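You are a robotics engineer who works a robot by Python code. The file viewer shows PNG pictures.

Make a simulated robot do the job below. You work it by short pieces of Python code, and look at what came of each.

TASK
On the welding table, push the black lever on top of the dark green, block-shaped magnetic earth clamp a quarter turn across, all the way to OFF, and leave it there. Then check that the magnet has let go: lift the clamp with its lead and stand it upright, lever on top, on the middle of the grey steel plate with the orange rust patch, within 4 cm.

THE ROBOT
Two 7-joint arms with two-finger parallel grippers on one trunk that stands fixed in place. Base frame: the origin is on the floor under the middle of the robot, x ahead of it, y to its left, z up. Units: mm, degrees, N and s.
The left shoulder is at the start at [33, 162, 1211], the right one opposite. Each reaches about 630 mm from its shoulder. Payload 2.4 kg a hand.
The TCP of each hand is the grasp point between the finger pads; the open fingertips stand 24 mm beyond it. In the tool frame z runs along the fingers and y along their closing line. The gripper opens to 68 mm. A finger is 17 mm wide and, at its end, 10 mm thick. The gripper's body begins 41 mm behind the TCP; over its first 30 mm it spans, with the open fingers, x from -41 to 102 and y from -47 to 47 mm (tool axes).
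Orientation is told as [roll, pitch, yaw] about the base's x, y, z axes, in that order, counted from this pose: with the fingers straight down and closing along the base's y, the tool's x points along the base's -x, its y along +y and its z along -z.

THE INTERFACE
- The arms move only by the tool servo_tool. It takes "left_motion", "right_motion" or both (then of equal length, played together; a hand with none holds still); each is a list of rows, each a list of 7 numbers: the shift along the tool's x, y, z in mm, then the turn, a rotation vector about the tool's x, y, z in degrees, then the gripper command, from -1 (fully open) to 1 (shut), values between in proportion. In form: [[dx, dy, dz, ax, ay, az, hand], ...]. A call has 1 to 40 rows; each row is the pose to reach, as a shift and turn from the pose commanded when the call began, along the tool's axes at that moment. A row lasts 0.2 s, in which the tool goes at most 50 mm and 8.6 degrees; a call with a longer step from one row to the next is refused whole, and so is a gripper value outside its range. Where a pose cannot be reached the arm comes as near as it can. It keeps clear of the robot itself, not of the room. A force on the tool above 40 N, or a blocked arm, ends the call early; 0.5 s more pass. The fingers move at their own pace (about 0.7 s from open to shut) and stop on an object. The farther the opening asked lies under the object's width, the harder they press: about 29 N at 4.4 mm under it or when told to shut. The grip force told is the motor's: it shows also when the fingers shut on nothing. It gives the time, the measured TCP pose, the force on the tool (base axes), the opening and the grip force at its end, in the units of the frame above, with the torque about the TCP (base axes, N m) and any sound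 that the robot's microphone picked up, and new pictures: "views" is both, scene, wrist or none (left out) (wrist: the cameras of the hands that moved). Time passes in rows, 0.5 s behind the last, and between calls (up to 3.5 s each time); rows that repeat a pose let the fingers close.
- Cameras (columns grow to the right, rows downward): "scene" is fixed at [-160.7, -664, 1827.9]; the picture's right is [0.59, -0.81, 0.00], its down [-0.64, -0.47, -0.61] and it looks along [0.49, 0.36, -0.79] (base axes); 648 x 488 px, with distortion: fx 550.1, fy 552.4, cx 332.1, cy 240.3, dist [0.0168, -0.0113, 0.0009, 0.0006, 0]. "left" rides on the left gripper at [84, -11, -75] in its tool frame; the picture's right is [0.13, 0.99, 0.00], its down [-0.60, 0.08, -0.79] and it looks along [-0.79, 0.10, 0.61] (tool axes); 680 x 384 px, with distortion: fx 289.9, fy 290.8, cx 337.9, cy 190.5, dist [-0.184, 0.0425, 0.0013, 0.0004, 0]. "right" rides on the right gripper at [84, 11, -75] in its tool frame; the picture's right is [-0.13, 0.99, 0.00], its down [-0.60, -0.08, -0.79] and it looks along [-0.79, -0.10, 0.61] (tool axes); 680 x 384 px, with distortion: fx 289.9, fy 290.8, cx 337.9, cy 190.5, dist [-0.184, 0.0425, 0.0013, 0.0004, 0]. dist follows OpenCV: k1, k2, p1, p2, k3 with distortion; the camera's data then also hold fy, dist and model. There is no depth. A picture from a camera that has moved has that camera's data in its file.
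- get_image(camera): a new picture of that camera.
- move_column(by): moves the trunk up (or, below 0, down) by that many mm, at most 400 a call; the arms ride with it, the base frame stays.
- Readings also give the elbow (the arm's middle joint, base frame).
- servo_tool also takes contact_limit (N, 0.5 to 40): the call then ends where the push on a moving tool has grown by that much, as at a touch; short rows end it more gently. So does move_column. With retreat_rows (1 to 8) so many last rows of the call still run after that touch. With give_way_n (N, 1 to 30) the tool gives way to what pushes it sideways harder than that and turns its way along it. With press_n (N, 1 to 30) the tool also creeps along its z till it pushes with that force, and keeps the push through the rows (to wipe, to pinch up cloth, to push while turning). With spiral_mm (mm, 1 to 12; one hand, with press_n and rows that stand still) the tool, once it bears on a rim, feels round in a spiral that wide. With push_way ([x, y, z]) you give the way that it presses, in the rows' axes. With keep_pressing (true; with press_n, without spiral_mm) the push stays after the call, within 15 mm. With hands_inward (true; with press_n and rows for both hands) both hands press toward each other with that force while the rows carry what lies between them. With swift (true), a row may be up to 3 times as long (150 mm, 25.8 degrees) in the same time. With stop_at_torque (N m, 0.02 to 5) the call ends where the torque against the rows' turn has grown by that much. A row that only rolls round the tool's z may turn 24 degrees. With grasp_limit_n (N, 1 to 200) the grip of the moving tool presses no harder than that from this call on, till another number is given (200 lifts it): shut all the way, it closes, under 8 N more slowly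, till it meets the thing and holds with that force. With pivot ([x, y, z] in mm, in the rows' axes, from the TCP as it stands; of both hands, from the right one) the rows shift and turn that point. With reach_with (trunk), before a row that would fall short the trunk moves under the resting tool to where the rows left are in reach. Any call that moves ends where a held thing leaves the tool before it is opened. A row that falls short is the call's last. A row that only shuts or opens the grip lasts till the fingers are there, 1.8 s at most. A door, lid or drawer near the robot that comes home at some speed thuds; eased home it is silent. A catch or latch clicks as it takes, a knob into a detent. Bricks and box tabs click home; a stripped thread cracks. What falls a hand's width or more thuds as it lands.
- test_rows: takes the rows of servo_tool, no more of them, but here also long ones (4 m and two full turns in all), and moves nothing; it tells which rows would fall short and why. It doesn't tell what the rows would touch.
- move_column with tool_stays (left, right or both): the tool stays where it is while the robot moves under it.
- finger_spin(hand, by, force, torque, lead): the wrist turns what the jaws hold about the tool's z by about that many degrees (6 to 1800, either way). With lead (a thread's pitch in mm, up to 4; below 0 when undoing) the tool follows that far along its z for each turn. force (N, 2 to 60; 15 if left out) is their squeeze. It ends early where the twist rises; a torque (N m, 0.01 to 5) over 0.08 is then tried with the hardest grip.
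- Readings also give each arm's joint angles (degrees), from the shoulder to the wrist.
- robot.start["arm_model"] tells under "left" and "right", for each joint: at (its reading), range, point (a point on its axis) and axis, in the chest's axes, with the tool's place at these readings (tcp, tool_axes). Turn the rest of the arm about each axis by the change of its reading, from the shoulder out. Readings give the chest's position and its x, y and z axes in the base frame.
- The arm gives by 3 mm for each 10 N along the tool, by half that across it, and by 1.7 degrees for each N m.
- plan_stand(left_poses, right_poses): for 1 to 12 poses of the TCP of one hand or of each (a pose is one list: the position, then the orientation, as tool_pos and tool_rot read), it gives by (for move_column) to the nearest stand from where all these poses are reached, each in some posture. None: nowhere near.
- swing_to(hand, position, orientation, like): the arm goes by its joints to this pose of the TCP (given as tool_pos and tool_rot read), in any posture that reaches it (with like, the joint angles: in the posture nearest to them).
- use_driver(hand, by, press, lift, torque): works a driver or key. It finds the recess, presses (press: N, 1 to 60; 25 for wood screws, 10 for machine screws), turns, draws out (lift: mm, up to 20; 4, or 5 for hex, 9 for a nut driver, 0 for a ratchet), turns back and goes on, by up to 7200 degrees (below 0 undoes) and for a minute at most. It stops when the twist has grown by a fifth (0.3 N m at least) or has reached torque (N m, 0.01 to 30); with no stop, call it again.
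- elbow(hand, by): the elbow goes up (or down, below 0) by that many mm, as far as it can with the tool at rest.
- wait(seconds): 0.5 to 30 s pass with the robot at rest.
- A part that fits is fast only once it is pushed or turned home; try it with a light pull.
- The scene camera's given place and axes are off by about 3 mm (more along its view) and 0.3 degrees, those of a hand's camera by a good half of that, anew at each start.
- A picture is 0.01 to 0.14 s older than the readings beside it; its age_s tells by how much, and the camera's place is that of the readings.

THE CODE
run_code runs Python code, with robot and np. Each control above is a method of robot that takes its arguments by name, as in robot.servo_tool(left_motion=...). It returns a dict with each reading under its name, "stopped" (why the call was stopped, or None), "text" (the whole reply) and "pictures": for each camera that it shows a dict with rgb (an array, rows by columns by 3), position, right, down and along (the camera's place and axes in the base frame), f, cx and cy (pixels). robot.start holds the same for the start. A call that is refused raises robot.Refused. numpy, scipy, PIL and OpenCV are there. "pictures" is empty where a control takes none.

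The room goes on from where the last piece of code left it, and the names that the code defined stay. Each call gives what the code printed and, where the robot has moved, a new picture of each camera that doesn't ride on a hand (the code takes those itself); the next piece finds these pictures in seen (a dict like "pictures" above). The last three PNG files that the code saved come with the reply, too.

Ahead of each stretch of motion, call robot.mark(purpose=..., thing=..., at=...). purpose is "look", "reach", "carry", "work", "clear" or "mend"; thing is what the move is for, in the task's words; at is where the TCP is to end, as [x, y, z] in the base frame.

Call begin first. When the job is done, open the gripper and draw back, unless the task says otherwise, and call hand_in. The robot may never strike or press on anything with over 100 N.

Request:
begin()

```text
The code runs in /workdir/runs/start0.
clock: 0.0
left_tool_pos: [386.9, 251.0, 1187.1]
left_tool_rot: [0.0, 0.1, 0.0]
left_ft_force: [0.0, -0.4, -0.6]
left_moment: [-0.01, -0.01, 0.0]
left_grip_width: 68.1
left_finger_force: 0.2
left_joint angles: [116.3, 51.1, -91.3, 78.9, 101.4, -109.0, 29.5]
left_elbow: [190.0, 330.9, 1279.3]
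right_tool_pos: [186.8, -268.8, 1183.5]
right_tool_rot: [0.0, 0.0, 0.0]
right_ft_force: [-0.2, 0.0, -0.6]
right_moment: [-0.06, -0.02, 0.03]
right_grip_width: 68.2
right_finger_force: 0.0
right_joint angles: [35.8, 128.4, -10.5, 133.6, 131.5, -86.3, 27.3]
right_elbow: [-23.7, -351.7, 1345.9]
trunk travel left (down, up): [-425.0, 425.0]
chest position: [16.9, -1.2, 1211.2]
chest axes: [[0.9984, 0.0002, -0.0566], [-0.0002, 1.0, 0.0002], [0.0566, -0.0002, 0.9984]]
at 0 s; pictures: scene
```

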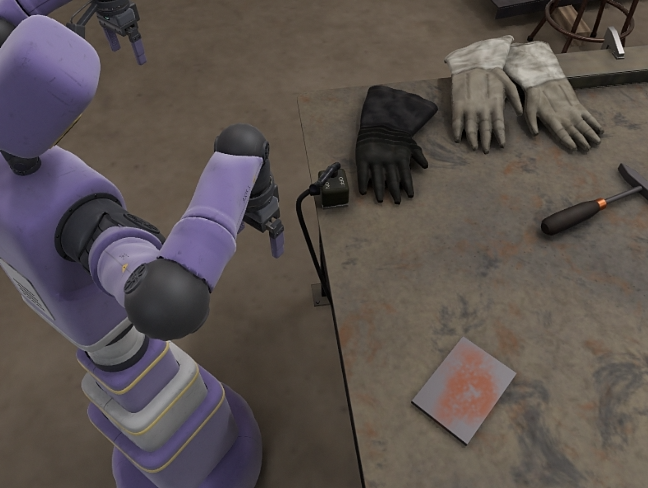

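```python
from PIL import Image
import cv2, json
print(robot.start.keys())
print({k:v for k,v in robot.start.items() if k not in ('pictures','text')})
s=robot.get_image(camera='scene')
print(s.keys())
P={}
for c in ['scene','left','right']:
    r=robot.get_image(camera=c)
    P[c]=r['pictures'][c]
    print({k:v for k,v in P[c].items() if k!='rgb'})
def crop(p,box,sc,name):
    im=Image.fromarray(p['rgb'] if isinstance(p,dict) else p).crop(box)
    im=im.resize((int(im.width*sc),int(im.height*sc)),Image.BICUBIC); im.save(name)
crop(P['scene'],(280,140,380,240),9,'a.png')
Image.fromarray(P['left']['rgb']).save('l.png')
Image.fromarray(P['right']['rgb']).save('r.png')
```

```text
dict_keys(['stopped', 'text', 'clock', 'left_tool_pos', 'left_tool_rot', 'left_ft_force', 'left_moment', 'left_grip_width', 'left_finger_force', 'left_joint angles', 'left_elbow', 'right_tool_pos', 'right_tool_rot', 'right_ft_force', 'right_moment', 'right_grip_width', 'right_finger_force', 'right_joint angles', 'right_elbow', 'trunk travel left (down, up)', 'chest position', 'chest axes', 'pictures', 'arm_model'])
{'stopped': None, 'clock': 0.0, 'left_tool_pos': [386.9, 251.0, 1187.1], 'left_tool_rot': [0.0, 0.1, 0.0], 'left_ft_force': [0.0, -0.4, -0.6], 'left_moment': [-0.01, -0.01, 0.0], 'left_grip_width': 68.1, 'left_finger_force': 0.2, 'left_joint angles': [116.3, 51.1, -91.3, 78.9, 101.4, -109.0, 29.5], 'left_elbow': [190.0, 330.9, 1279.3], 'right_tool_pos': [186.8, -268.8, 1183.5], 'right_tool_rot': [0.0, 0.0, 0.0], 'right_ft_force': [-0.2, 0.0, -0.6], 'right_moment': [-0.06, -0.02, 0.03], 'right_grip_width': 68.2, 'right_finger_force': 0.0, 'right_joint angles': [35.8, 128.4, -10.5, 133.6, 131.5, -86.3, 27.3], 'right_elbow': [-23.7, -351.7, 1345.9], 'trunk travel left (down, up)': [-425.0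, 425.0], 'chest position': [16.9, -1.2, 1211.2], 'chest axes': [[0.9984, 0.0002, -0.0566], [-0.0002, 1.0, 0.0002], [0.0566, -0.0002, 0.9984]], 'arm_model': {'left': {'at': [116.28, 51.12, -91.32, 78.88, 101.4, -109.04, 29.53], 'range': [[-66.0, 170.0], [-23.0, 147.0], [-147.0, 147.0], [2.0, 144.0], [-164.0, 164.0], [-115.0, 115.0], [-172.0, 172.0]], 'point': [[16.0, 101.3, 0.1], [16.0, 162.5, 0.1], [56.3, 218.4, 20.2], [168.9, 332.3, 75.6], [236.5, 322.6, 107.6], [356.9, 252.7, 163.8], [360.1, 252.7, 108.9]], 'axis': [[0.0, -1.0, 0.0002], [-0.4458, 0.0002, 0.8951], [-0.5618, -0.7786, -0.2796], [0.4297, 0.0142, -0.9029], [-0.802, 0.4655, -0.3743], [-0.4917, -0.8703, -0.0288], [-0.059, 0.0003, 0.9983]], 'slides': [False, False, False, False, False, False, False], 'tcp': [366.7, 252.6, -2.0], 'tool_axes': [[-0.9983, -0.0004, -0.059], [-0.0004, 1.0, -0.0004], [0.059, -0.0003, -0.9983]]}, 'right': {'at': [35.76, 128.4, -10.48, 133.56, 131.48, -86.34, 27.34], 'range': [[-66.0, 170.0], [-23.0, 147.0], [-147.0, 147.0], [2.0, 144.0], [-164.0, 164.0], [-115.0, 115.0], [-172.0, 172.0]], 'point': [[16.0, -100.9, 0.2], [16.0, -162.0, 0.2], [-10.2, -218.2, 36.3], [-48.2, -352.4, 132.6], [23.6, -336.9, 149.7], [157.0, -268.1, 147.9], [160.3, -268.2, 93.0]], 'axis': [[0.0, -1.0, 0.0002], [-0.8096, -0.0001, -0.587], [-0.3646, -0.7836, 0.503], [-0.3051, 0.6109, 0.7305], [0.8888, 0.4582, -0.012], [0.4584, -0.8883, 0.0277], [0.0588, -0.0008, -0.9983]], 'slides': [False, False, False, False, False, False, False], 'tcp': [166.8, -268.3, -17.9], 'tool_axes': [[-0.9983, 0.0001, -0.0588], [0.0001, 1.0, -0.0008], [0.0588, -0.0008, -0.9983]]}}}
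dict_keys(['stopped', 'text', 'taken', 'pictures'])
{'position': array([-160.7, -664. , 1827.9]), 'right': array([ 0.5906, -0.807 ,  0.    ]), 'down': array([-0.6382, -0.4671, -0.612 ]), 'along': array([ 0.4938,  0.3614, -0.7909]), 'f': 550.1, 'cx': 332.1, 'cy': 240.3, 'fy': 552.4, 'dist': array([ 0.0168, -0.0113,  0.0009,  0.0006,  0.    ]), 'model': 'radial', 'age_s': 0.038}
{'position': array([ 303.3,  242.8, 1262.9]), 'right': array([-0.129 ,  0.9916,  0.0016]), 'down': array([0.603 , 0.0772, 0.7939]), 'along': array([ 0.7872,  0.1034, -0.6079]), 'f': 289.9, 'cx': 337.9, 'cy': 190.5, 'fy': 290.8, 'dist': array([-0.184 ,  0.0425,  0.0013,  0.0004,  0.    ]), 'model': 'radial', 'age_s': 0.044}
{'position': array([ 104.5, -258.1, 1258.3]), 'right': array([ 1.305e-01,  9.914e-01, -5.000e-04]), 'down': array([ 0.6053, -0.0792,  0.792 ]), 'along': array([ 0.7852, -0.1037, -0.6105]), 'f': 289.9, 'cx': 337.9, 'cy': 190.5, 'fy': 290.8, 'dist': array([-0.184 ,  0.0425,  0.0013,  0.0004,  0.    ]), 'model': 'radial', 'age_s': 0.055}
at 0 s; pictures: a.png, l.png, r.png
```

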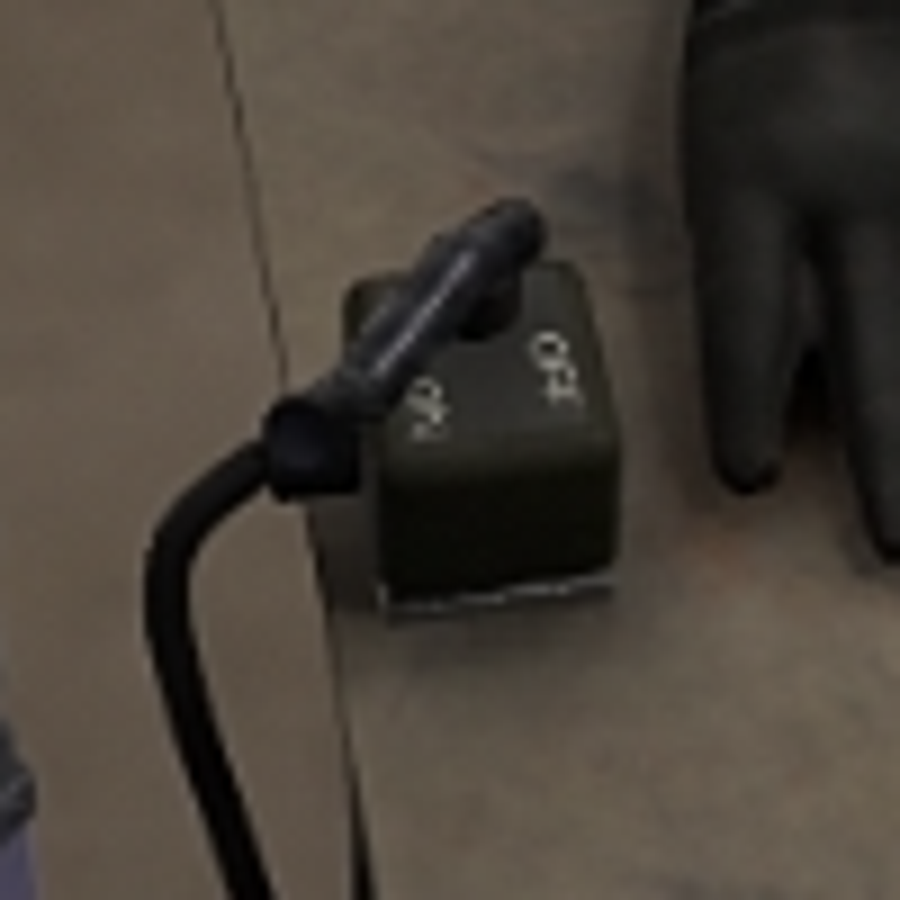

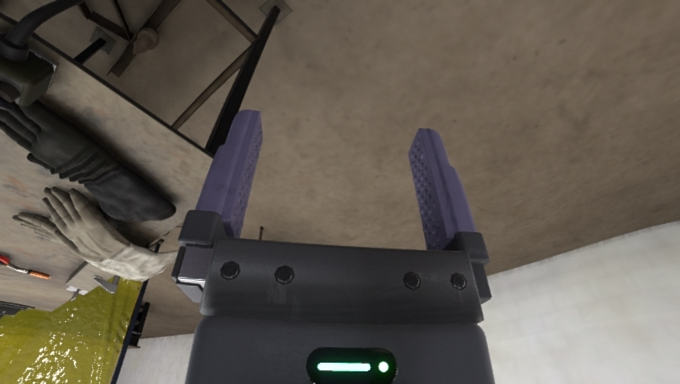

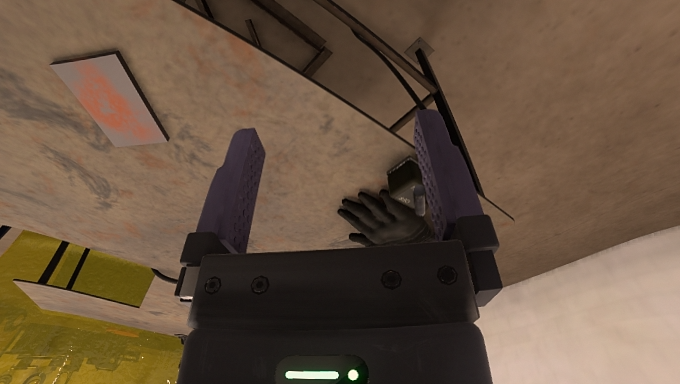

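```python
from scipy.spatial.transform import Rotation as Rot
def Kd(p): return np.array([[p['f'],0,p['cx']],[0,p['fy'],p['cy']],[0,0,1.]]),np.array(p['dist'],float)
def Rc(p): return np.array([p['right'],p['down'],p['along']],float).T
def ray(p,uv):
    K,d=Kd(p)
    n=cv2.undistortPointsIter(np.array([[uv]],float),K,d,None,None,(cv2.TERM_CRITERIA_COUNT|cv2.TERM_CRITERIA_EPS,100,1e-9))[0,0]
    v=Rc(p)@np.array([n[0],n[1],1.]); return np.array(p['position'],float),v/np.linalg.norm(v)
def atz(p,uv,z):
    o,v=ray(p,uv); return o+v*(z-o[2])/v[2]
def proj(p,X):
    K,d=Kd(p); X=np.atleast_2d(np.array(X,float)); Y=(X-p['position'])@Rc(p)
    return cv2.projectPoints(Y,np.zeros(3),np.zeros(3),K,d)[0][:,0]
def tri(obs):
    A=np.zeros((3,3));b=np.zeros(3);rs=[ray(p,uv) for p,uv in obs]
    for o,v in rs:
        M=np.eye(3)-np.outer(v,v);A+=M;b+=M@o
    X=np.linalg.solve(A,b)
    return X,[float(np.linalg.norm(np.cross(X-o,v))) for o,v in rs]
from PIL import ImageDraw
def gcrop(p,box,sc,name,step=10,gamma=1.0,pts=None):
    a=(255*(p['rgb']/255.)**gamma).astype(np.uint8)
    im=Image.fromarray(a).crop(box)
    im=im.resize((int(im.width*sc),int(im.height*sc)),Image.BICUBIC)
    d=ImageDraw.Draw(im)
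    if step:
      for x in range(-(-box[0]//step)*step,box[2],step):
        X=(x-box[0]+.5)*sc; d.line([X,0,X,8],fill=(255,255,0)); d.text((X+2,8),str(x),fill=(255,255,0))
        for y in range(-(-box[1]//step)*step,box[3],step):
            Y=(y-box[1]+.5)*sc; d.ellipse([X-1,Y-1,X+1,Y+1],fill=(255,255,0))
      for y in range(-(-box[1]//step)*step,box[3],step):
        Y=(y-box[1]+.5)*sc; d.line([0,Y,8,Y],fill=(255,255,0)); d.text((10,Y-5),str(y),fill=(255,255,0))
    if pts is not None:
        for u,v in pts:
            X=(u-box[0]+.5)*sc;Y=(v-box[1]+.5)*sc; d.ellipse([X-2,Y-2,X+2,Y+2],fill=(255,0,0))
    im.save(name)
gcrop(P['scene'],(290,150,370,220),12,'a.png',gamma=.55)
gcrop(P['right'],(370,140,450,220),11,'b.png',gamma=.55)
gcrop(P['left'],(0,0,100,120),8,'c.png',gamma=.55)
for a,b in [((464,336.5),(167,141)),((516,373),(114,146)),((466,443),(51,65)),((412,401.5),(116,54))]:
    print(tri([(P['scene'],a),(P['right'],b)]))
```

```text
(array([ 366.2819517 , -576.37700658,  924.37697186]), [0.8118833952358255, 0.8118833952357465])
(array([ 354.35761056, -682.51070707,  928.2446621 ]), [0.9965607379237059, 0.9965607379237995])
(array([ 199.03764302, -668.40375776,  926.05025187]), [0.767872214223618, 0.7678722142236782])
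(array([ 207.85838044, -562.74738824,  923.70603097]), [1.1952589987699047, 1.195258998769836])
at 0 s; pictures: a.png, b.png, c.png
```

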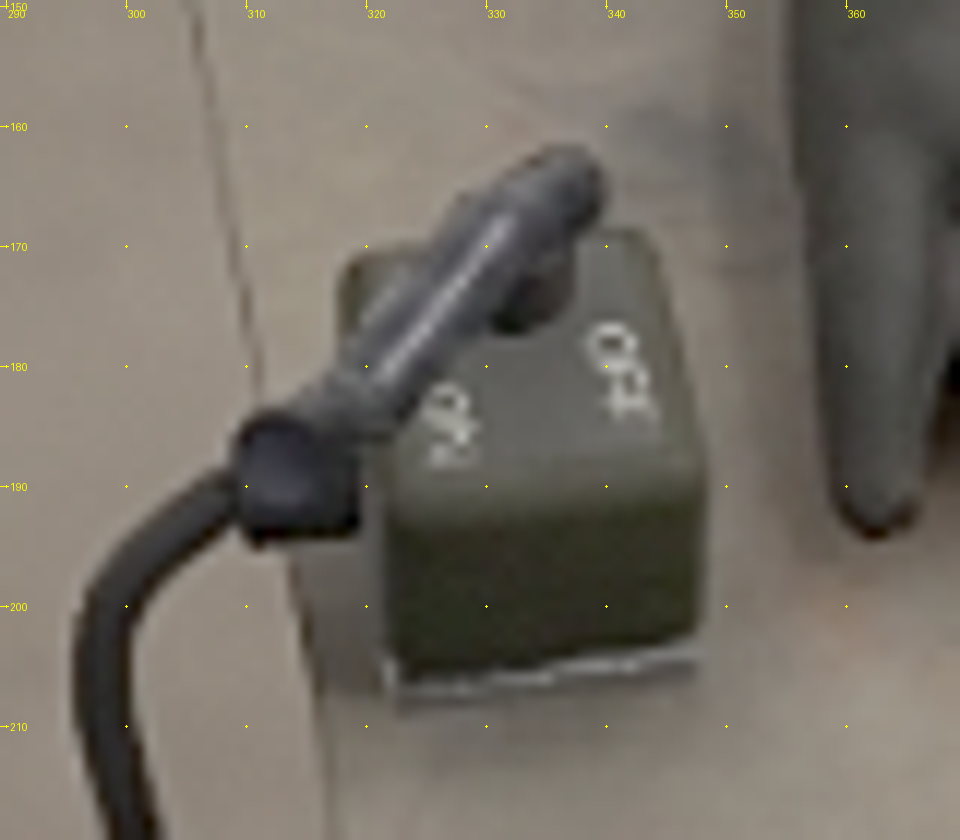

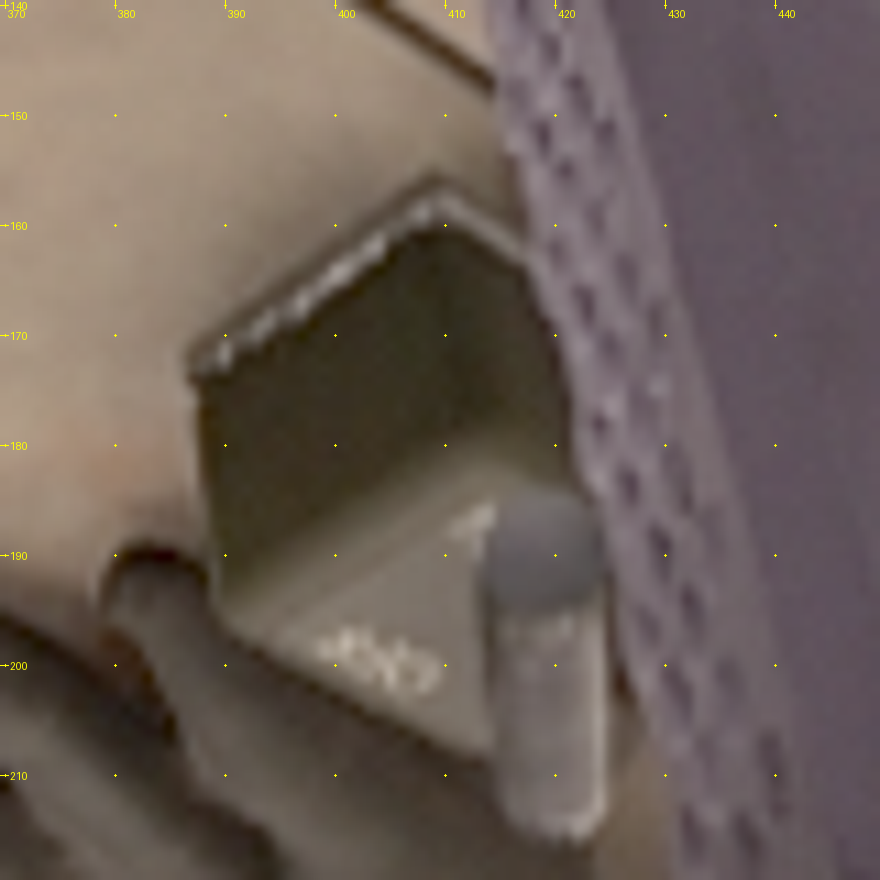

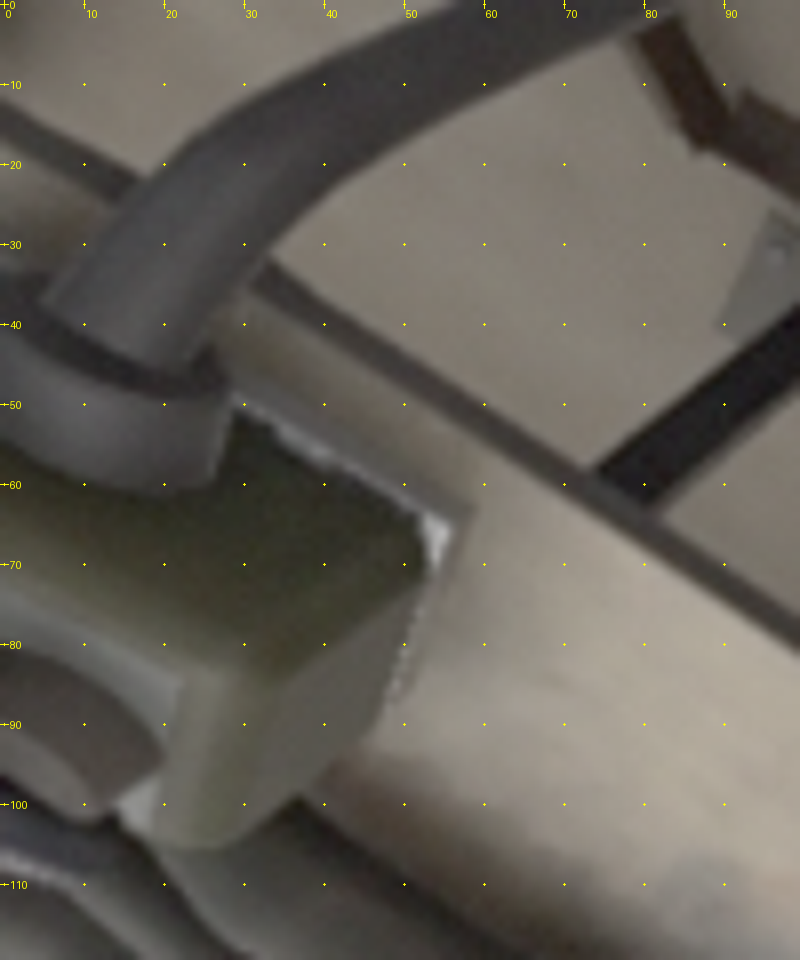

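```python
np.set_printoptions(precision=1,suppress=True)
S,R_,L_=P['scene'],P['right'],P['left']
for n,a,b in [('c1',(322,208.5),(409,155.5)),('c2',(347.7,205.5),(386.5,171.5)),('OFF',(341,180.5),(404,199.5)),('levertip',(320,181),(418.5,189)),('lever end',(336,164.5),(420,212))]:
    print(n,tri([(S,a),(R_,b)]))
for z in (915,918):
  print(z,'edge',[atz(S,uv,z) for uv in [(298,95),(316,207),(330,300),(365,487)]])
  print('L corners',atz(L_,(57,63),z),atz(L_,(28,48),z),atz(L_,(47,90),z))
for z in (970,975,980):
  print(z,[atz(S,uv,z) for uv in [(318,171),(343.5,168.5),(348,188.5),(322,191)]])
gcrop(S,(260,140,400,330),5,'a.png',gamma=.6,step=20)
gcrop(R_,(280,0,500,250),4,'b.png',gamma=.6,step=20)
gcrop(L_,(0,0,300,250),3.5,'c.png',gamma=.6,step=20)
```

```text
c1 (array([ 458.2, -184.4,  924.6]), [2.446961603298647, 2.4469616032987602])
c2 (array([ 503.5, -220.9,  916.9]), [2.8172164703607785, 2.8172164703608558])
OFF (array([ 510.7, -197.1,  975.2]), [2.489397064784207, 2.489397064784471])
levertip (array([ 466.6, -176.3,  992.4]), [6.535667235148412, 6.535667235148606])
lever end (array([ 530.8, -169.9,  990.1]), [3.0769521530966464, 3.076952153096761])
915 edge [array([745. , 110.2, 915. ]), array([ 462.8, -163.7,  915. ]), array([ 289.5, -329.5,  915. ]), array([  49.8, -573.2,  915. ])]
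L corners [ 507.5 -134.4  915. ] [ 489.2 -159.8  915. ] [ 554.5 -182.6  915. ]
918 edge [array([742. , 107.6, 918. ]), array([ 460.8, -165.4,  918. ]), array([ 288. , -330.6,  918. ]), array([  49.1, -573.5,  918. ])]
L corners [ 505.7 -131.2  918. ] [ 487.5 -156.4  918. ] [ 552.4 -178.9  918. ]
970 [array([ 510.5, -134.6,  970. ]), array([ 549.6, -175.1,  970. ]), array([ 506.8, -217.4,  970. ]), array([ 468.4, -177.1,  970. ])]
975 [array([ 506.6, -137.7,  975. ]), array([ 545.5, -177.9,  975. ]), array([ 502.9, -220. ,  975. ]), array([ 464.7, -179.9,  975. ])]
980 [array([ 502.7, -140.7,  980. ]), array([ 541.3, -180.8,  980. ]), array([ 499. , -222.6,  980. ]), array([ 461.1, -182.7,  980. ])]
at 0 s; pictures: a.png, b.png, c.png
```

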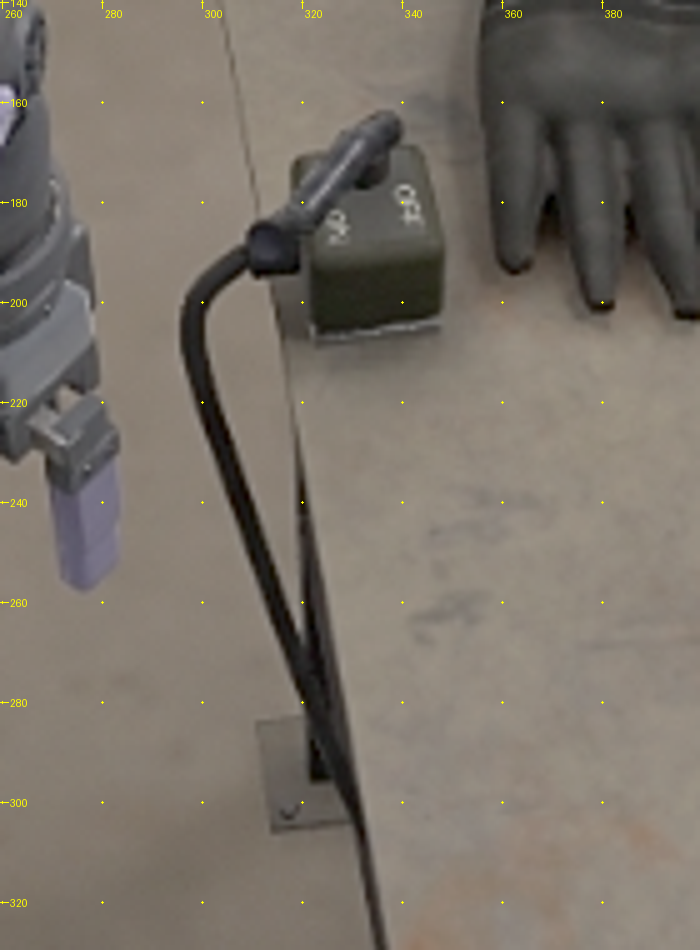

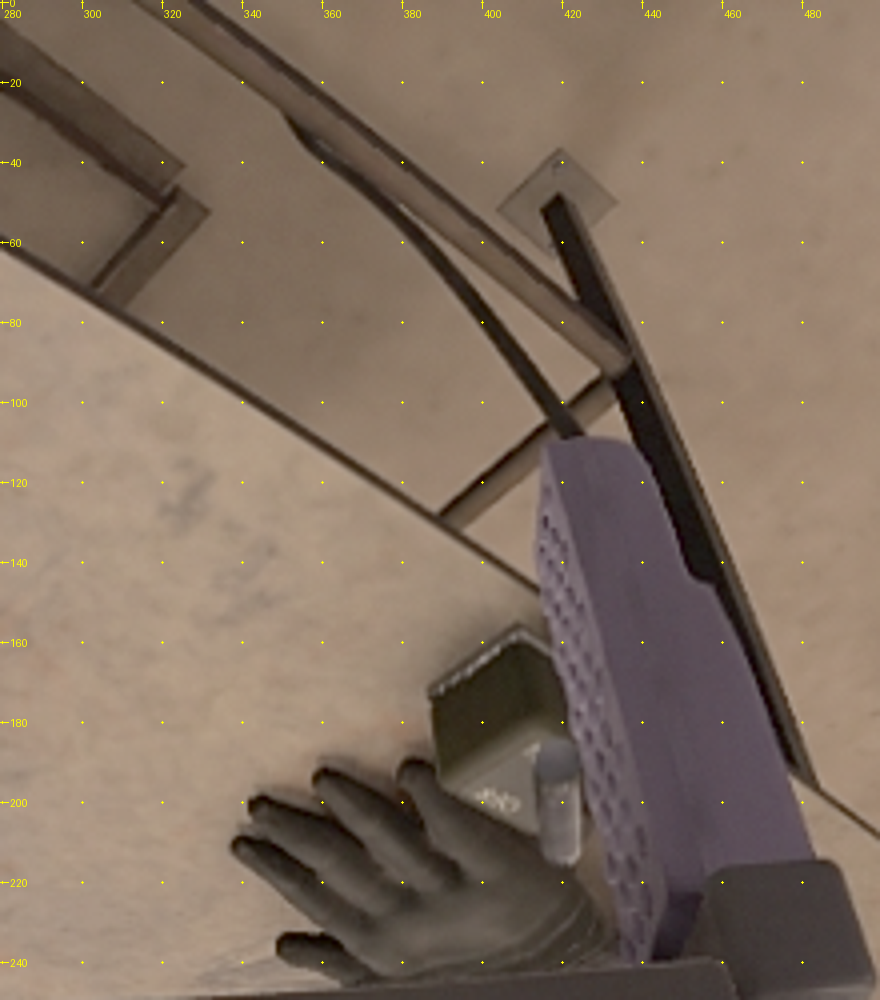

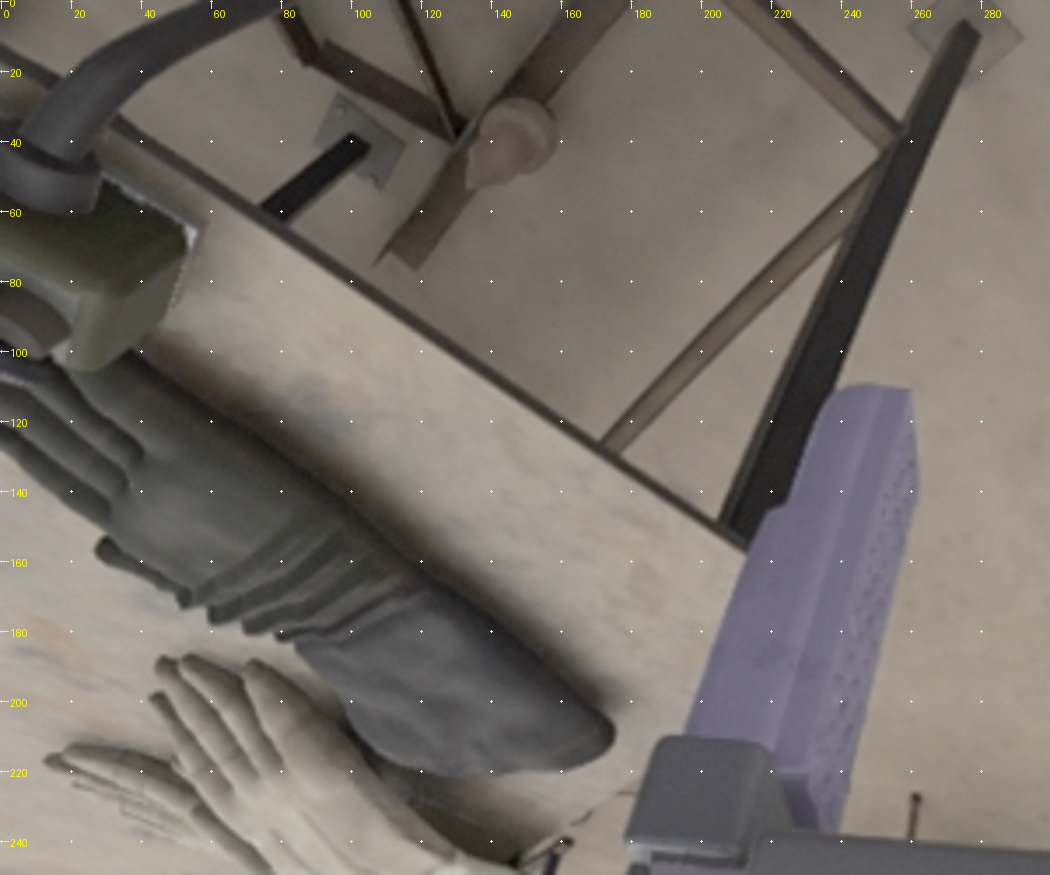

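```python
from scipy.spatial.transform import Slerp
from scipy.interpolate import CubicSpline, PchipInterpolator
R0=np.diag([-1.,1,-1])
def Rm(rpy): return Rot.from_euler('xyz',rpy,degrees=True).as_matrix()@R0
cmd={'p':np.array(robot.start['right_tool_pos'],float),'rpy':np.array([0,0,0.]),'g':-1.}
def rows_from(poses):
    Ra=Rm(cmd['rpy']);out=[]
    for p,rpy,g in poses:
        d=Ra.T@(np.array(p)-cmd['p']); rv=Rot.from_matrix(Ra.T@Rm(rpy)).as_rotvec(degrees=True)
        out.append([*map(float,d),*map(float,rv),float(np.clip(g,-1,1))])
    return out
def ease(n): 
    t=np.arange(1,n+1)/n; return t*t*(3-2*t)
def line(p,rpy,g,n):
    p=np.array(p,float);rpy=np.array(rpy,float)
    return [(cmd['p']+s*(p-cmd['p']),cmd['rpy']+s*(rpy-cmd['rpy']),cmd['g']+s*(g-cmd['g'])) for s in ease(n)]
def go(poses,**kw):
    r=robot.servo_tool(right_motion=rows_from(poses),**kw)
    if r['stopped']:
        cmd['p']=np.array(r['right_tool_pos'],float);cmd['rpy']=np.array(r['right_tool_rot'],float)
    else:
        cmd['p']=np.array(poses[-1][0],float);cmd['rpy']=np.array(poses[-1][1],float)
    cmd['g']=poses[-1][2]
    print('\n'.join(l for l in r['text'].split('\n') if not l.startswith('left')))
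    return r
print(robot.plan_stand(right_poses=[[473,-150,1005,0,0,-91],[497,-215,1005,0,0,-1],[505,-178,962,0,0,-46],[282,-622,970,0,0,-46]])['text'])
ps=line([465,-150,1090],[0,0,-70],1,14)
t=robot.test_rows(right_motion=rows_from(ps+[([473,-150,1005],[0,0,-91],1),([497,-215,1005],[0,0,-1],1),([505,-178,962],[0,0,-46],1),([282,-622,970],[0,0,-46],1)]));print(t['text'])
```

```text
by: None
right hand would fall short: row 12, 13, 14, 15, 16, 17, 18 (row 12: joint 1, 2 at its end (1 is at the shoulder); short by 20.0 mm and 4.0 degrees; no clear posture reaches the last pose from here; with reach_with the robot looks for a place from which the rows are in reach)
at 0 s; pictures: scene
```

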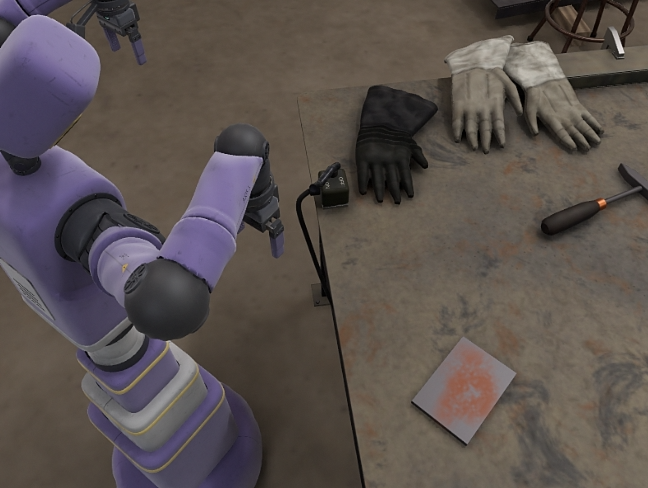

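```python
for pose in [[473,-150,1005,0,0,-91],[473,-150,1005,0,0,0],[473,-150,1005,0,0,89],[497,-215,1005,0,0,-1],[497,-215,1005,0,0,179],[505,-178,962,0,0,-46],[505,-178,962,0,0,134],[505,-178,1040,0,0,134],[282,-622,970,0,0,-46],[282,-622,970,0,0,134]]:
    print(pose,robot.plan_stand(right_poses=[pose])['text'])
for th in (10,15,20,25,30,35,40):
    print(th,Rm([0,th,134])[:,2].round(2).tolist(),[robot.plan_stand(right_poses=[p])['text'] for p in ([505,-178,962,0,th,134],[282,-622,970,0,th,134],[282,-622,970,0,th,120],[505,-178,962,0,-th,-46],[282,-622,970,0,-th,-46])])
```

```text
[473, -150, 1005, 0, 0, -91] by: -100.0
[473, -150, 1005, 0, 0, 0] by: -100.0
[473, -150, 1005, 0, 0, 89] by: -100.0
[497, -215, 1005, 0, 0, -1] by: None
[497, -215, 1005, 0, 0, 179] by: None
[505, -178, 962, 0, 0, -46] by: None
[505, -178, 962, 0, 0, 134] by: None
[505, -178, 1040, 0, 0, 134] by: None
[282, -622, 970, 0, 0, -46] by: None
[282, -622, 970, 0, 0, 134] by: None
10 [0.12, -0.12, -0.98] ['by: None', 'by: None', 'by: None', 'by: None', 'by: None']
15 [0.18, -0.19, -0.97] ['by: -100.0', 'by: None', 'by: None', 'by: -100.0', 'by: None']
20 [0.24, -0.25, -0.94] ['by: -100.0', 'by: None', 'by: None', 'by: -100.0', 'by: None']
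25 [0.29, -0.3, -0.91] ['by: -100.0', 'by: None', 'by: None', 'by: -100.0', 'by: None']
30 [0.35, -0.36, -0.87] ['by: -200.0', 'by: -100.0', 'by: -100.0', 'by: -200.0', 'by: -100.0']
35 [0.4, -0.41, -0.82] ['by: -200.0', 'by: -100.0', 'by: -100.0', 'by: -200.0', 'by: -100.0']
40 [0.45, -0.46, -0.77] ['by: -200.0', 'by: -100.0', 'by: -100.0', 'by: -200.0', 'by: -100.0']
at 0 s; pictures: scene
```

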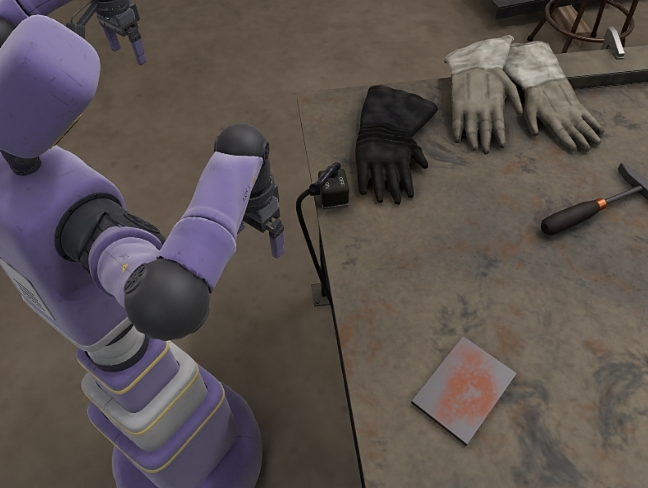

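```python
print(robot.plan_stand(right_poses=[[473,-150,1005,0,20,134],[497,-215,1005,0,20,134],[505,-178,962,0,32,134],[505,-178,1020,0,32,134],[282,-622,1010,0,32,115],[282,-622,970,0,32,115]])['text'])
robot.mark(purpose='reach',thing='black lever of the magnetic earth clamp',at=[470,-150,1075])
r=robot.move_column(by=-100);print(r['text'])
cmd['p']=np.array(r['right_tool_pos'],float);cmd['rpy']=np.array(r['right_tool_rot'],float)
ps=line([470,-150,1075],[0,20,134],1,24)
base=ps+[([473,-150,1005],[0,20,134],1),([497,-215,1005],[0,20,134],1),([490,-165,1030],[0,32,134],1),([505,-178,962],[0,32,134],1),([505,-178,1010],[0,32,134],1)]
for y in (134,120,110,100):
    t=robot.test_rows(right_motion=rows_from(base+[([282,-622,1010],[0,32,y],1),([282,-622,970],[0,32,y],1)]));print(y,t['text'])
P1={c:robot.get_image(camera=c)['pictures'][c] for c in ('left','right')}
Image.fromarray(P1['right']['rgb']).save('r.png')
```

```text
by: -100.0
clock: 1.8
left_tool_pos: [385.7, 253.4, 1089.2]
left_tool_rot: [0.0, 0.1, 0.0]
left_ft_force: [-0.2, 0.4, -0.5]
left_moment: [-0.02, 0.01, 0.0]
left_grip_width: 68.1
left_finger_force: 0.1
left_joint angles: [110.5, 52.8, -76.9, 83.1, 96.5, -115.6, 32.8]
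left_elbow: [201.9, 336.1, 1159.6]
right_tool_pos: [186.4, -268.3, 1084.0]
right_tool_rot: [0.0, 0.0, 0.0]
right_ft_force: [-0.1, -0.7, 0.3]
right_moment: [0.02, -0.02, 0.01]
right_grip_width: 68.2
right_finger_force: 0.1
right_joint angles: [46.0, 121.1, -11.3, 135.4, 129.6, -94.2, 32.7]
right_elbow: [-15.1, -369.2, 1220.2]
trunk travel left (down, up): [-325.0, 525.0]
chest position: [28.5, -1.0, 1112.4]
chest axes: [[0.9947, 0.0, -0.1031], [0.0, 1.0, 0.0003], [0.1031, -0.0003, 0.9947]]
134 right hand would fall short: row 19, 20, 21, 22, 23, 24, 25, 26, 27, 28, 29 (row 19: joint 2 at its end (1 is at the shoulder); short by 14.0 mm and 6.0 degrees; another posture of the arm reaches the last pose; with reach_with the robot looks for a place from which the rows are in reach)
120 right hand would fall short: row 19, 20, 21, 22, 23, 24, 25, 26, 27, 28, 29 (row 19: joint 2 at its end (1 is at the shoulder); short by 14.0 mm and 6.0 degrees; another posture of the arm reaches the last pose; with reach_with the robot looks for a place from which the rows are in reach)
110 right hand would fall short: row 19, 20, 21, 22, 23, 24, 25, 26, 27, 28, 29 (row 19: joint 2 at its end (1 is at the shoulder); short by 14.0 mm and 6.0 degrees; another posture of the arm reaches the last pose; with reach_with the robot looks for a place from which the rows are in reach)
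100 right hand would fall short: row 19, 20, 21, 22, 23, 24, 25, 26, 27, 28, 29 (row 19: joint 2 at its end (1 is at the shoulder); short by 14.0 mm and 6.0 degrees; another posture of the arm reaches the last pose; with reach_with the robot looks for a place from which the rows are in reach)
at 2 s; pictures: scene, r.png
```

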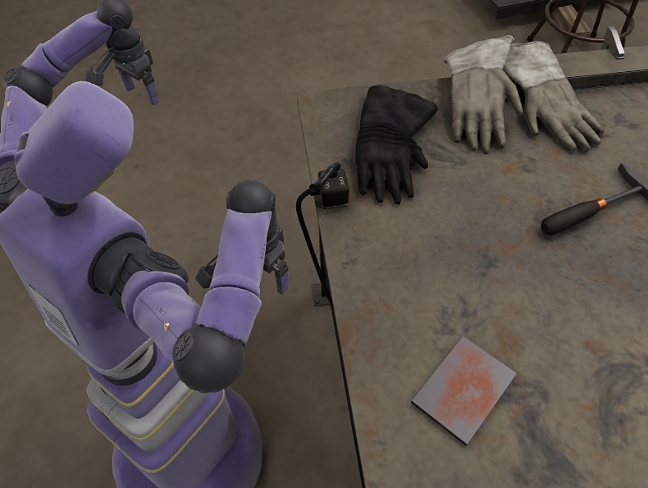

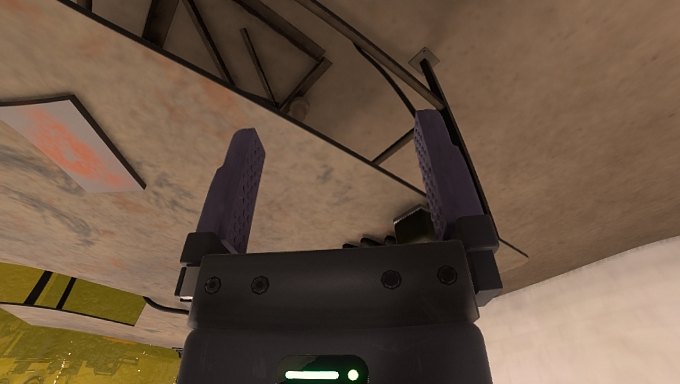

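```python
from scipy.optimize import least_squares
AM=robot.start['arm_model']['right']
chest={'p':np.array(r['chest position']),'A':np.array(r['chest axes']).T}
lo,hi=np.array(AM['range']).T
def fk(q):
    Rr=np.eye(3);t=np.zeros(3);pts=[]
    for i in range(7):
        a=np.array(AM['axis'][i]);p=np.array(AM['point'][i])
        pts.append(chest['p']+chest['A']@(Rr@p+t))
        Ri=cv2.Rodrigues(a/np.linalg.norm(a)*np.radians(q[i]-AM['at'][i]))[0]
        t=Rr@(p-Ri@p)+t;Rr=Rr@Ri
    return chest['p']+chest['A']@(Rr@np.array(AM['tcp'])+t),chest['A']@Rr@np.array(AM['tool_axes']).T,np.array(pts)
q0=np.array(r['right_joint angles']);p,Rr,pts=fk(q0);print(p,Rr.round(3).tolist(),pts[3])
def ik(p,rpy,qs,w=0.02):
    Rt=Rm(rpy)
    def f(q):
        a,b,_=fk(q);return np.r_[a-p,3*np.degrees(cv2.Rodrigues(Rt.T@b)[0].ravel()),w*(q-qs)]
    s=least_squares(f,np.clip(qs,lo+1.1,hi-1.1),bounds=(lo+1,hi-1));return s.x,np.linalg.norm(s.fun[:6])
rng=np.random.default_rng(0)
for p,rpy in [([470,-150,1075],[0,20,134]),([473,-150,1005],[0,20,134]),([505,-178,962],[0,32,134]),([282,-622,970],[0,32,115])]:
    print(p,rpy);out=[]
    for i in range(25):
        qs=np.array([rng.uniform(-20,165),rng.uniform(0,140),rng.uniform(-140,60),50,rng.uniform(40,160),-80,-100])
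        q,e=ik(np.array(p),rpy,qs)
        if e<1: out.append(q)
    for q in sorted(out,key=lambda q:q[0])[::2]: print('  ',q,fk(q)[2][3])
```

```text
[ 182.5 -269.3 1085.5] [[-1.0, 0.0, 0.002], [0.0, 1.0, -0.001], [-0.002, -0.001, -1.0]] [ -13.  -370.5 1218.4]
[470, -150, 1075] [0, 20, 134]
   [ 100.5   23.4  -66.9   69.6   63.2 -114.   -97.2] [ 272.  -235.8 1140. ]
   [ 100.5   23.4  -66.9   69.6   63.2 -114.   -97.2] [ 272.  -235.8 1140. ]
   [ 100.5   23.4  -66.9   69.6   63.2 -114.   -97.2] [ 272.  -235.8 1140. ]
   [ 102.4   24.1  -70.6   69.6   66.4 -112.1  -96.2] [ 270.4 -238.  1146.1]
   [ 105.3   24.9  -76.    69.6   70.9 -109.4  -95. ] [ 267.9 -240.5 1155. ]
   [ 110.8   25.6  -85.9   69.6   78.6 -104.2  -93.6] [ 263.2 -243.  1171.5]
   [ 114.3   25.7  -92.3   69.6   83.4 -100.8  -93. ] [ 259.9 -243.2 1182.1]
   [118.   25.4 -99.   69.6  88.4 -97.2 -92.8] [ 256.3 -242.1 1193.1]
   [ 121.5   24.7 -105.4   69.6   93.2  -93.7  -92.8] [ 252.8 -239.9 1203.6]
[473, -150, 1005] [0, 20, 134]
   [  82.9   22.4  -54.5   75.5   47.  -114.   -98.7] [ 271.4 -234.4 1074.6]
   [  82.9   22.4  -54.5   75.5   47.  -114.   -98.7] [ 271.4 -234.4 1074.6]
   [  82.9   22.4  -54.5   75.5   47.  -114.   -98.7] [ 271.4 -234.4 1074.6]
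   [  82.9   22.4  -54.5   75.5   47.  -114.   -98.7] [ 271.4 -234.4 1074.6]
   [  84.7   23.5  -58.1   75.5   50.4 -112.3  -97.1] [ 271.1 -238.2 1080.9]
   [  88.2   25.3  -64.5   75.5   56.  -109.2  -94.6] [ 270.4 -243.8 1092.5]
   [ 99.7  28.2 -84.4  75.5  71.4 -98.9 -89.4] [ 266.9 -252.9 1129. ]
   [ 109.2   27.8 -100.3   75.5   82.5  -90.1  -87.3] [ 263.  -251.9 1158.3]
   [ 113.4   26.9 -107.5   75.5   87.5  -86.   -87. ] [ 260.9 -249.  1171.4]
   [ 119.9   24.4 -119.    75.5   95.9  -79.2  -87.2] [ 257.1 -241.  1192.2]
   [ 124.3   21.7 -127.4   75.5  102.4  -74.1  -88. ] [ 254.1 -232.3 1206.7]
[505, -178, 962] [0, 32, 134]
   [  67.9   15.6  -38.5   72.4   13.6 -107.1 -113.4] [ 261.7 -211.4 1019.5]
   [  75.1   22.   -54.4   72.4   29.2 -103.4 -103.6] [ 264.8 -232.9 1044.1]
   [  76.1   22.7  -56.5   72.4   31.1 -102.8 -102.5] [ 265.1 -235.  1047.6]
   [ 81.2  25.2 -66.2  72.4  39.4 -99.5 -97.8] [ 266.5 -243.2 1064.3]
   [ 90.1  27.5 -82.2  72.4  51.6 -93.1 -91.5] [ 267.9 -250.4 1092.5]
   [ 92.2  27.7 -85.9  72.4  54.3 -91.5 -90.3] [ 268.1 -251.  1099. ]
   [ 98.1  27.6 -96.2  72.4  61.5 -86.8 -87.3] [ 268.4 -250.7 1117.3]
   [ 106.4   25.8 -110.9   72.4   71.7  -79.3  -84. ] [ 268.3 -245.1 1143.3]
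   [ 111.1   23.8 -119.8   72.4   78.   -74.3  -82.6] [ 267.8 -238.6 1158.7]
[282, -622, 970] [0, 32, 115]
   [  -8.   102.5  -10.5   57.3   93.9  -50.2 -140.8] [  80.7 -397.5 1150.7]
   [  15.8   82.2    4.8   57.4   58.2  -71.1 -146.7] [  75.4 -400.3 1085.6]
   [  21.9   88.7  -13.8   57.4   69.2  -64.8 -143.3] [  72.1 -402.  1106.6]
   [  24.4   88.9  -16.7   57.4   69.6  -64.5 -143.2] [  72.  -402.  1107.4]
   [  44.1   89.4  -37.5   57.3   70.5  -64.  -143. ] [  72.1 -402.  1109.3]
   [  62.9   89.6  -56.7   57.4   71.   -63.7 -142.9] [  72.1 -402.  1110.1]
   [  89.4   89.6  -83.6   57.3   71.3  -63.6 -142.9] [  72.1 -402.  1110.7]
   [  94.4   89.6  -88.7   57.3   71.3  -63.5 -142.9] [  72.1 -402.  1110.8]
   [  95.    89.6  -89.2   57.3   71.3  -63.5 -142.9] [  72.1 -402.  1110.8]
   [ 103.8   89.6  -98.2   57.4   71.4  -63.5 -142.8] [  72.1 -402.  1111. ]
   [ 109.9   89.6 -104.4   57.4   71.5  -63.4 -142.8] [  72.1 -402.  1111.1]
   [ 113.6   89.6 -108.1   57.4   71.5  -63.4 -142.8] [  72.1 -402.  1111.2]
   [ 142.    89.5 -137.    57.4   72.   -63.1 -142.7] [  72.1 -402.  1112. ]
at 2 s; pictures: none, as the robot has not moved
```

```python
qh,e=ik(np.array([470,-150,1075]),[0,20,134],np.array([110,25,-86,69,78,-104,-93.]));print(qh,e)
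for s in np.linspace(0,1,11):
    p,Rr,pts=fk(q0+s*(qh-q0));print(round(s,1),p,Rr[:,2].round(2).tolist(),'cam',p+Rr@[84,11,-75],'elb',pts[3])
```

```text
[ 110.4   25.6  -85.3   69.6   78.2 -104.5  -93.6] 0.00011781839797946647
0.0 [ 182.5 -269.3 1085.5] [0.0, -0.0, -1.0] cam [  98.4 -258.3 1160.3] elb [ -13.  -370.5 1218.4]
0.1 [ 211.4 -281.2 1081.2] [0.08, 0.12, -0.99] cam [ 121.1 -294.6 1148. ] elb [   3.2 -388.6 1183.8]
0.2 [ 242.3 -288.4 1072.6] [0.13, 0.22, -0.97] cam [ 151.7 -324.5 1130. ] elb [  27.7 -399.4 1152.7]
0.3 [ 275.3 -288.4 1061.4] [0.15, 0.29, -0.95] cam [ 190.4 -345.1 1110.2] elb [  59.1 -402.6 1127.5]
0.4 [ 309.5 -280.1 1049.8] [0.15, 0.32, -0.94] cam [ 236.1 -354.7 1092.9] elb [  95.  -398.3 1110. ]
0.5 [ 343.4 -264.1 1040.2] [0.13, 0.33, -0.94] cam [ 286.5 -352.6 1081.7] elb [ 132.9 -386.6 1101.2]
0.6 [ 375.4 -242.4 1034.3] [0.11, 0.29, -0.95] cam [ 338.5 -339.3 1079.6] elb [ 169.9 -368.1 1101.3]
0.7 [ 404.3 -217.7 1033.4] [0.1, 0.21, -0.97] cam [ 388.9 -315.6 1088. ] elb [ 203.6 -343.5 1109.8]
0.8 [ 429.8 -192.8 1038.9] [0.12, 0.09, -0.99] cam [ 434.5 -282.8 1107.3] elb [ 231.4 -313.8 1125.5]
0.9 [ 451.7 -170.  1052.1] [0.16, -0.07, -0.98] cam [ 472.  -242.4 1136.7] elb [ 251.8 -279.8 1146.4]
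1.0 [ 470. -150. 1075.] [0.24, -0.25, -0.94] cam [ 499.1 -196.  1174.2] elb [ 263.5 -242.9 1170.5]
at 2 s; pictures: none, as the robot has not moved
```

```python
robot.mark(purpose='reach',thing='black lever of the magnetic earth clamp',at=[470,-150,1075])
r=robot.swing_to(hand='right',position=[470,-150,1075],orientation=[0,20,134],like=[float(x) for x in qh]);print(r['text'])
cmd['p']=np.array([470,-150,1075.]);cmd['rpy']=np.array([0,20,134.])
H1=robot.get_image(camera='right')['pictures']['right']
Image.fromarray(H1['rgb']).save('r.png')
print(proj(H1,[[505,-178,975]]))
u,v=proj(H1,[[500,-172,970]])[0].astype(int)
gcrop(H1,(u-90,max(v-80,0),u+90,v+80),6,'a.png',gamma=.6)
```

```text
clock: 4.4
left_tool_pos: [391.0, 256.3, 1085.3]
left_tool_rot: [-0.2, 0.3, 0.1]
left_ft_force: [-0.8, -0.5, -0.3]
left_moment: [0.04, -0.05, 0.02]
left_grip_width: 68.1
left_finger_force: 0.0
left_joint angles: [109.9, 53.8, -77.0, 84.9, 96.6, -114.8, 33.5]
left_elbow: [202.1, 341.8, 1158.7]
right_tool_pos: [456.6, -165.7, 1051.1]
right_tool_rot: [-3.8, 8.6, 122.0]
right_ft_force: [25.7, 5.2, 25.6]
right_moment: [-0.35, 0.06, 0.31]
right_grip_width: 63.8
right_finger_force: 0.1
right_joint angles: [104.2, 35.1, -78.4, 77.1, 83.7, -104.8, -81.7]
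right_elbow: [252.6, -280.4, 1150.2]
trunk travel left (down, up): [-324.0, 525.0]
chest position: [34.5, 3.4, 1116.2]
chest axes: [[0.9942, 0.0019, -0.1072], [-0.0022, 1.0, -0.0027], [0.1072, 0.0029, 0.9942]]
stops so far: 1, the hardest at 51 N
stopped (right hand): the force on the tool passed its limit at 51 N (the readings are from after the stop); the commanded pose is now the measured one
[[269.5  30.6]]
at 5 s; hardest force stop 51 N; pictures: scene, r.png, a.png
```

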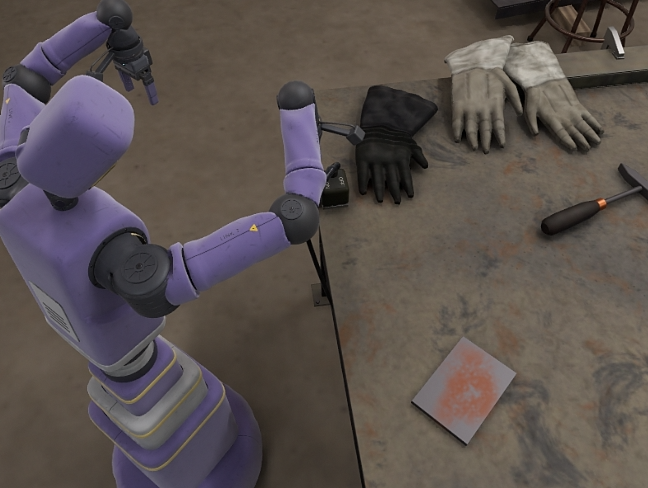

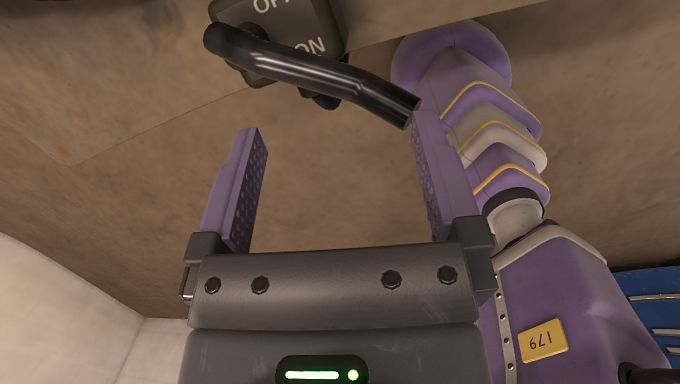

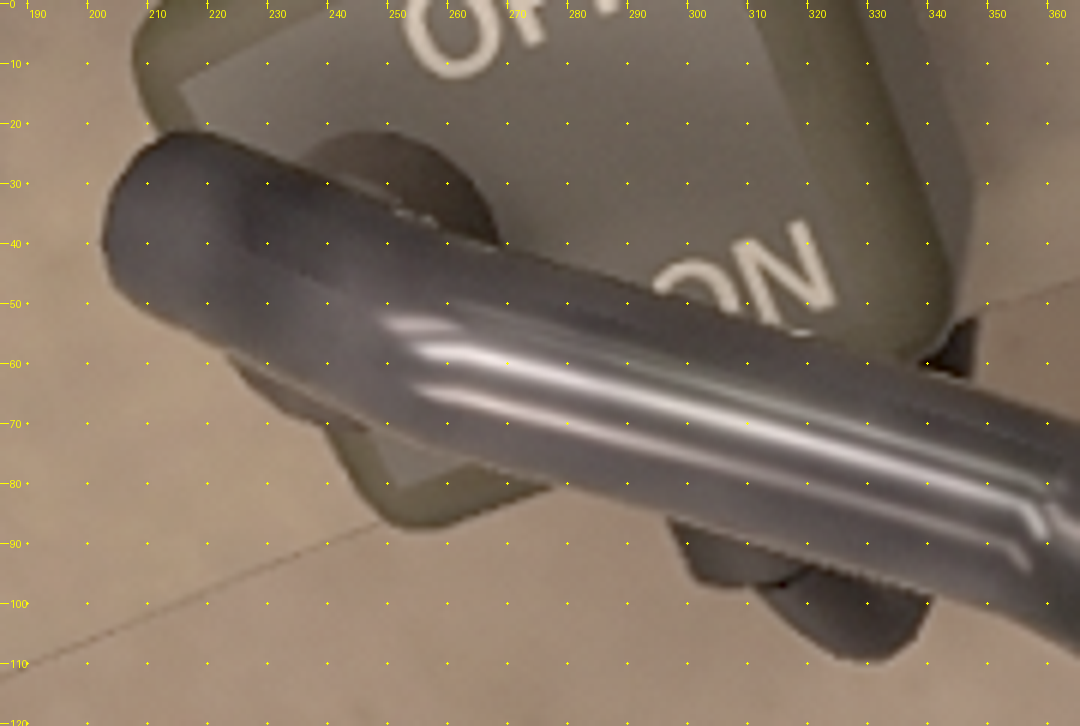

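```python
cmd['p']=np.array(r['right_tool_pos'],float);cmd['rpy']=np.array(r['right_tool_rot'],float)
H2=robot.get_image(camera='right')['pictures']['right']
gcrop(H2,(340,60,480,180),7,'a.png',gamma=.6)
print(H1['position'],H2['position'])
for n,a,b in [('tip',(313,189),(411,112)),('bend',(321,181),(360,86)),('rear',(336,165),(218,38))]:
    print(n,tri([(S,a),(H1,b)]))
Ra=Rm(cmd['rpy']);print([cmd['p']+Ra@np.array(v) for v in ([0,32,24],[0,42,24],[0,-32,24])])
```

```text
[ 475.7 -236.6 1138.2] [ 475.7 -236.6 1138.2]
tip (array([ 426.7, -187.2, 1018.1]), [0.595555489133525, 0.5955554891335361])
bend (array([ 453.3, -187.4, 1018.7]), [0.728795096259169, 0.7287950962591611])
rear (array([ 523.4, -173.7, 1000.6]), [0.10176469773505954, 0.10176469773498271])
[array([ 432.9, -185.1, 1025.3]), array([ 424.5, -190.5, 1024.7]), array([ 486.8, -150.7, 1029.5])]
at 5 s; pictures: a.png
```

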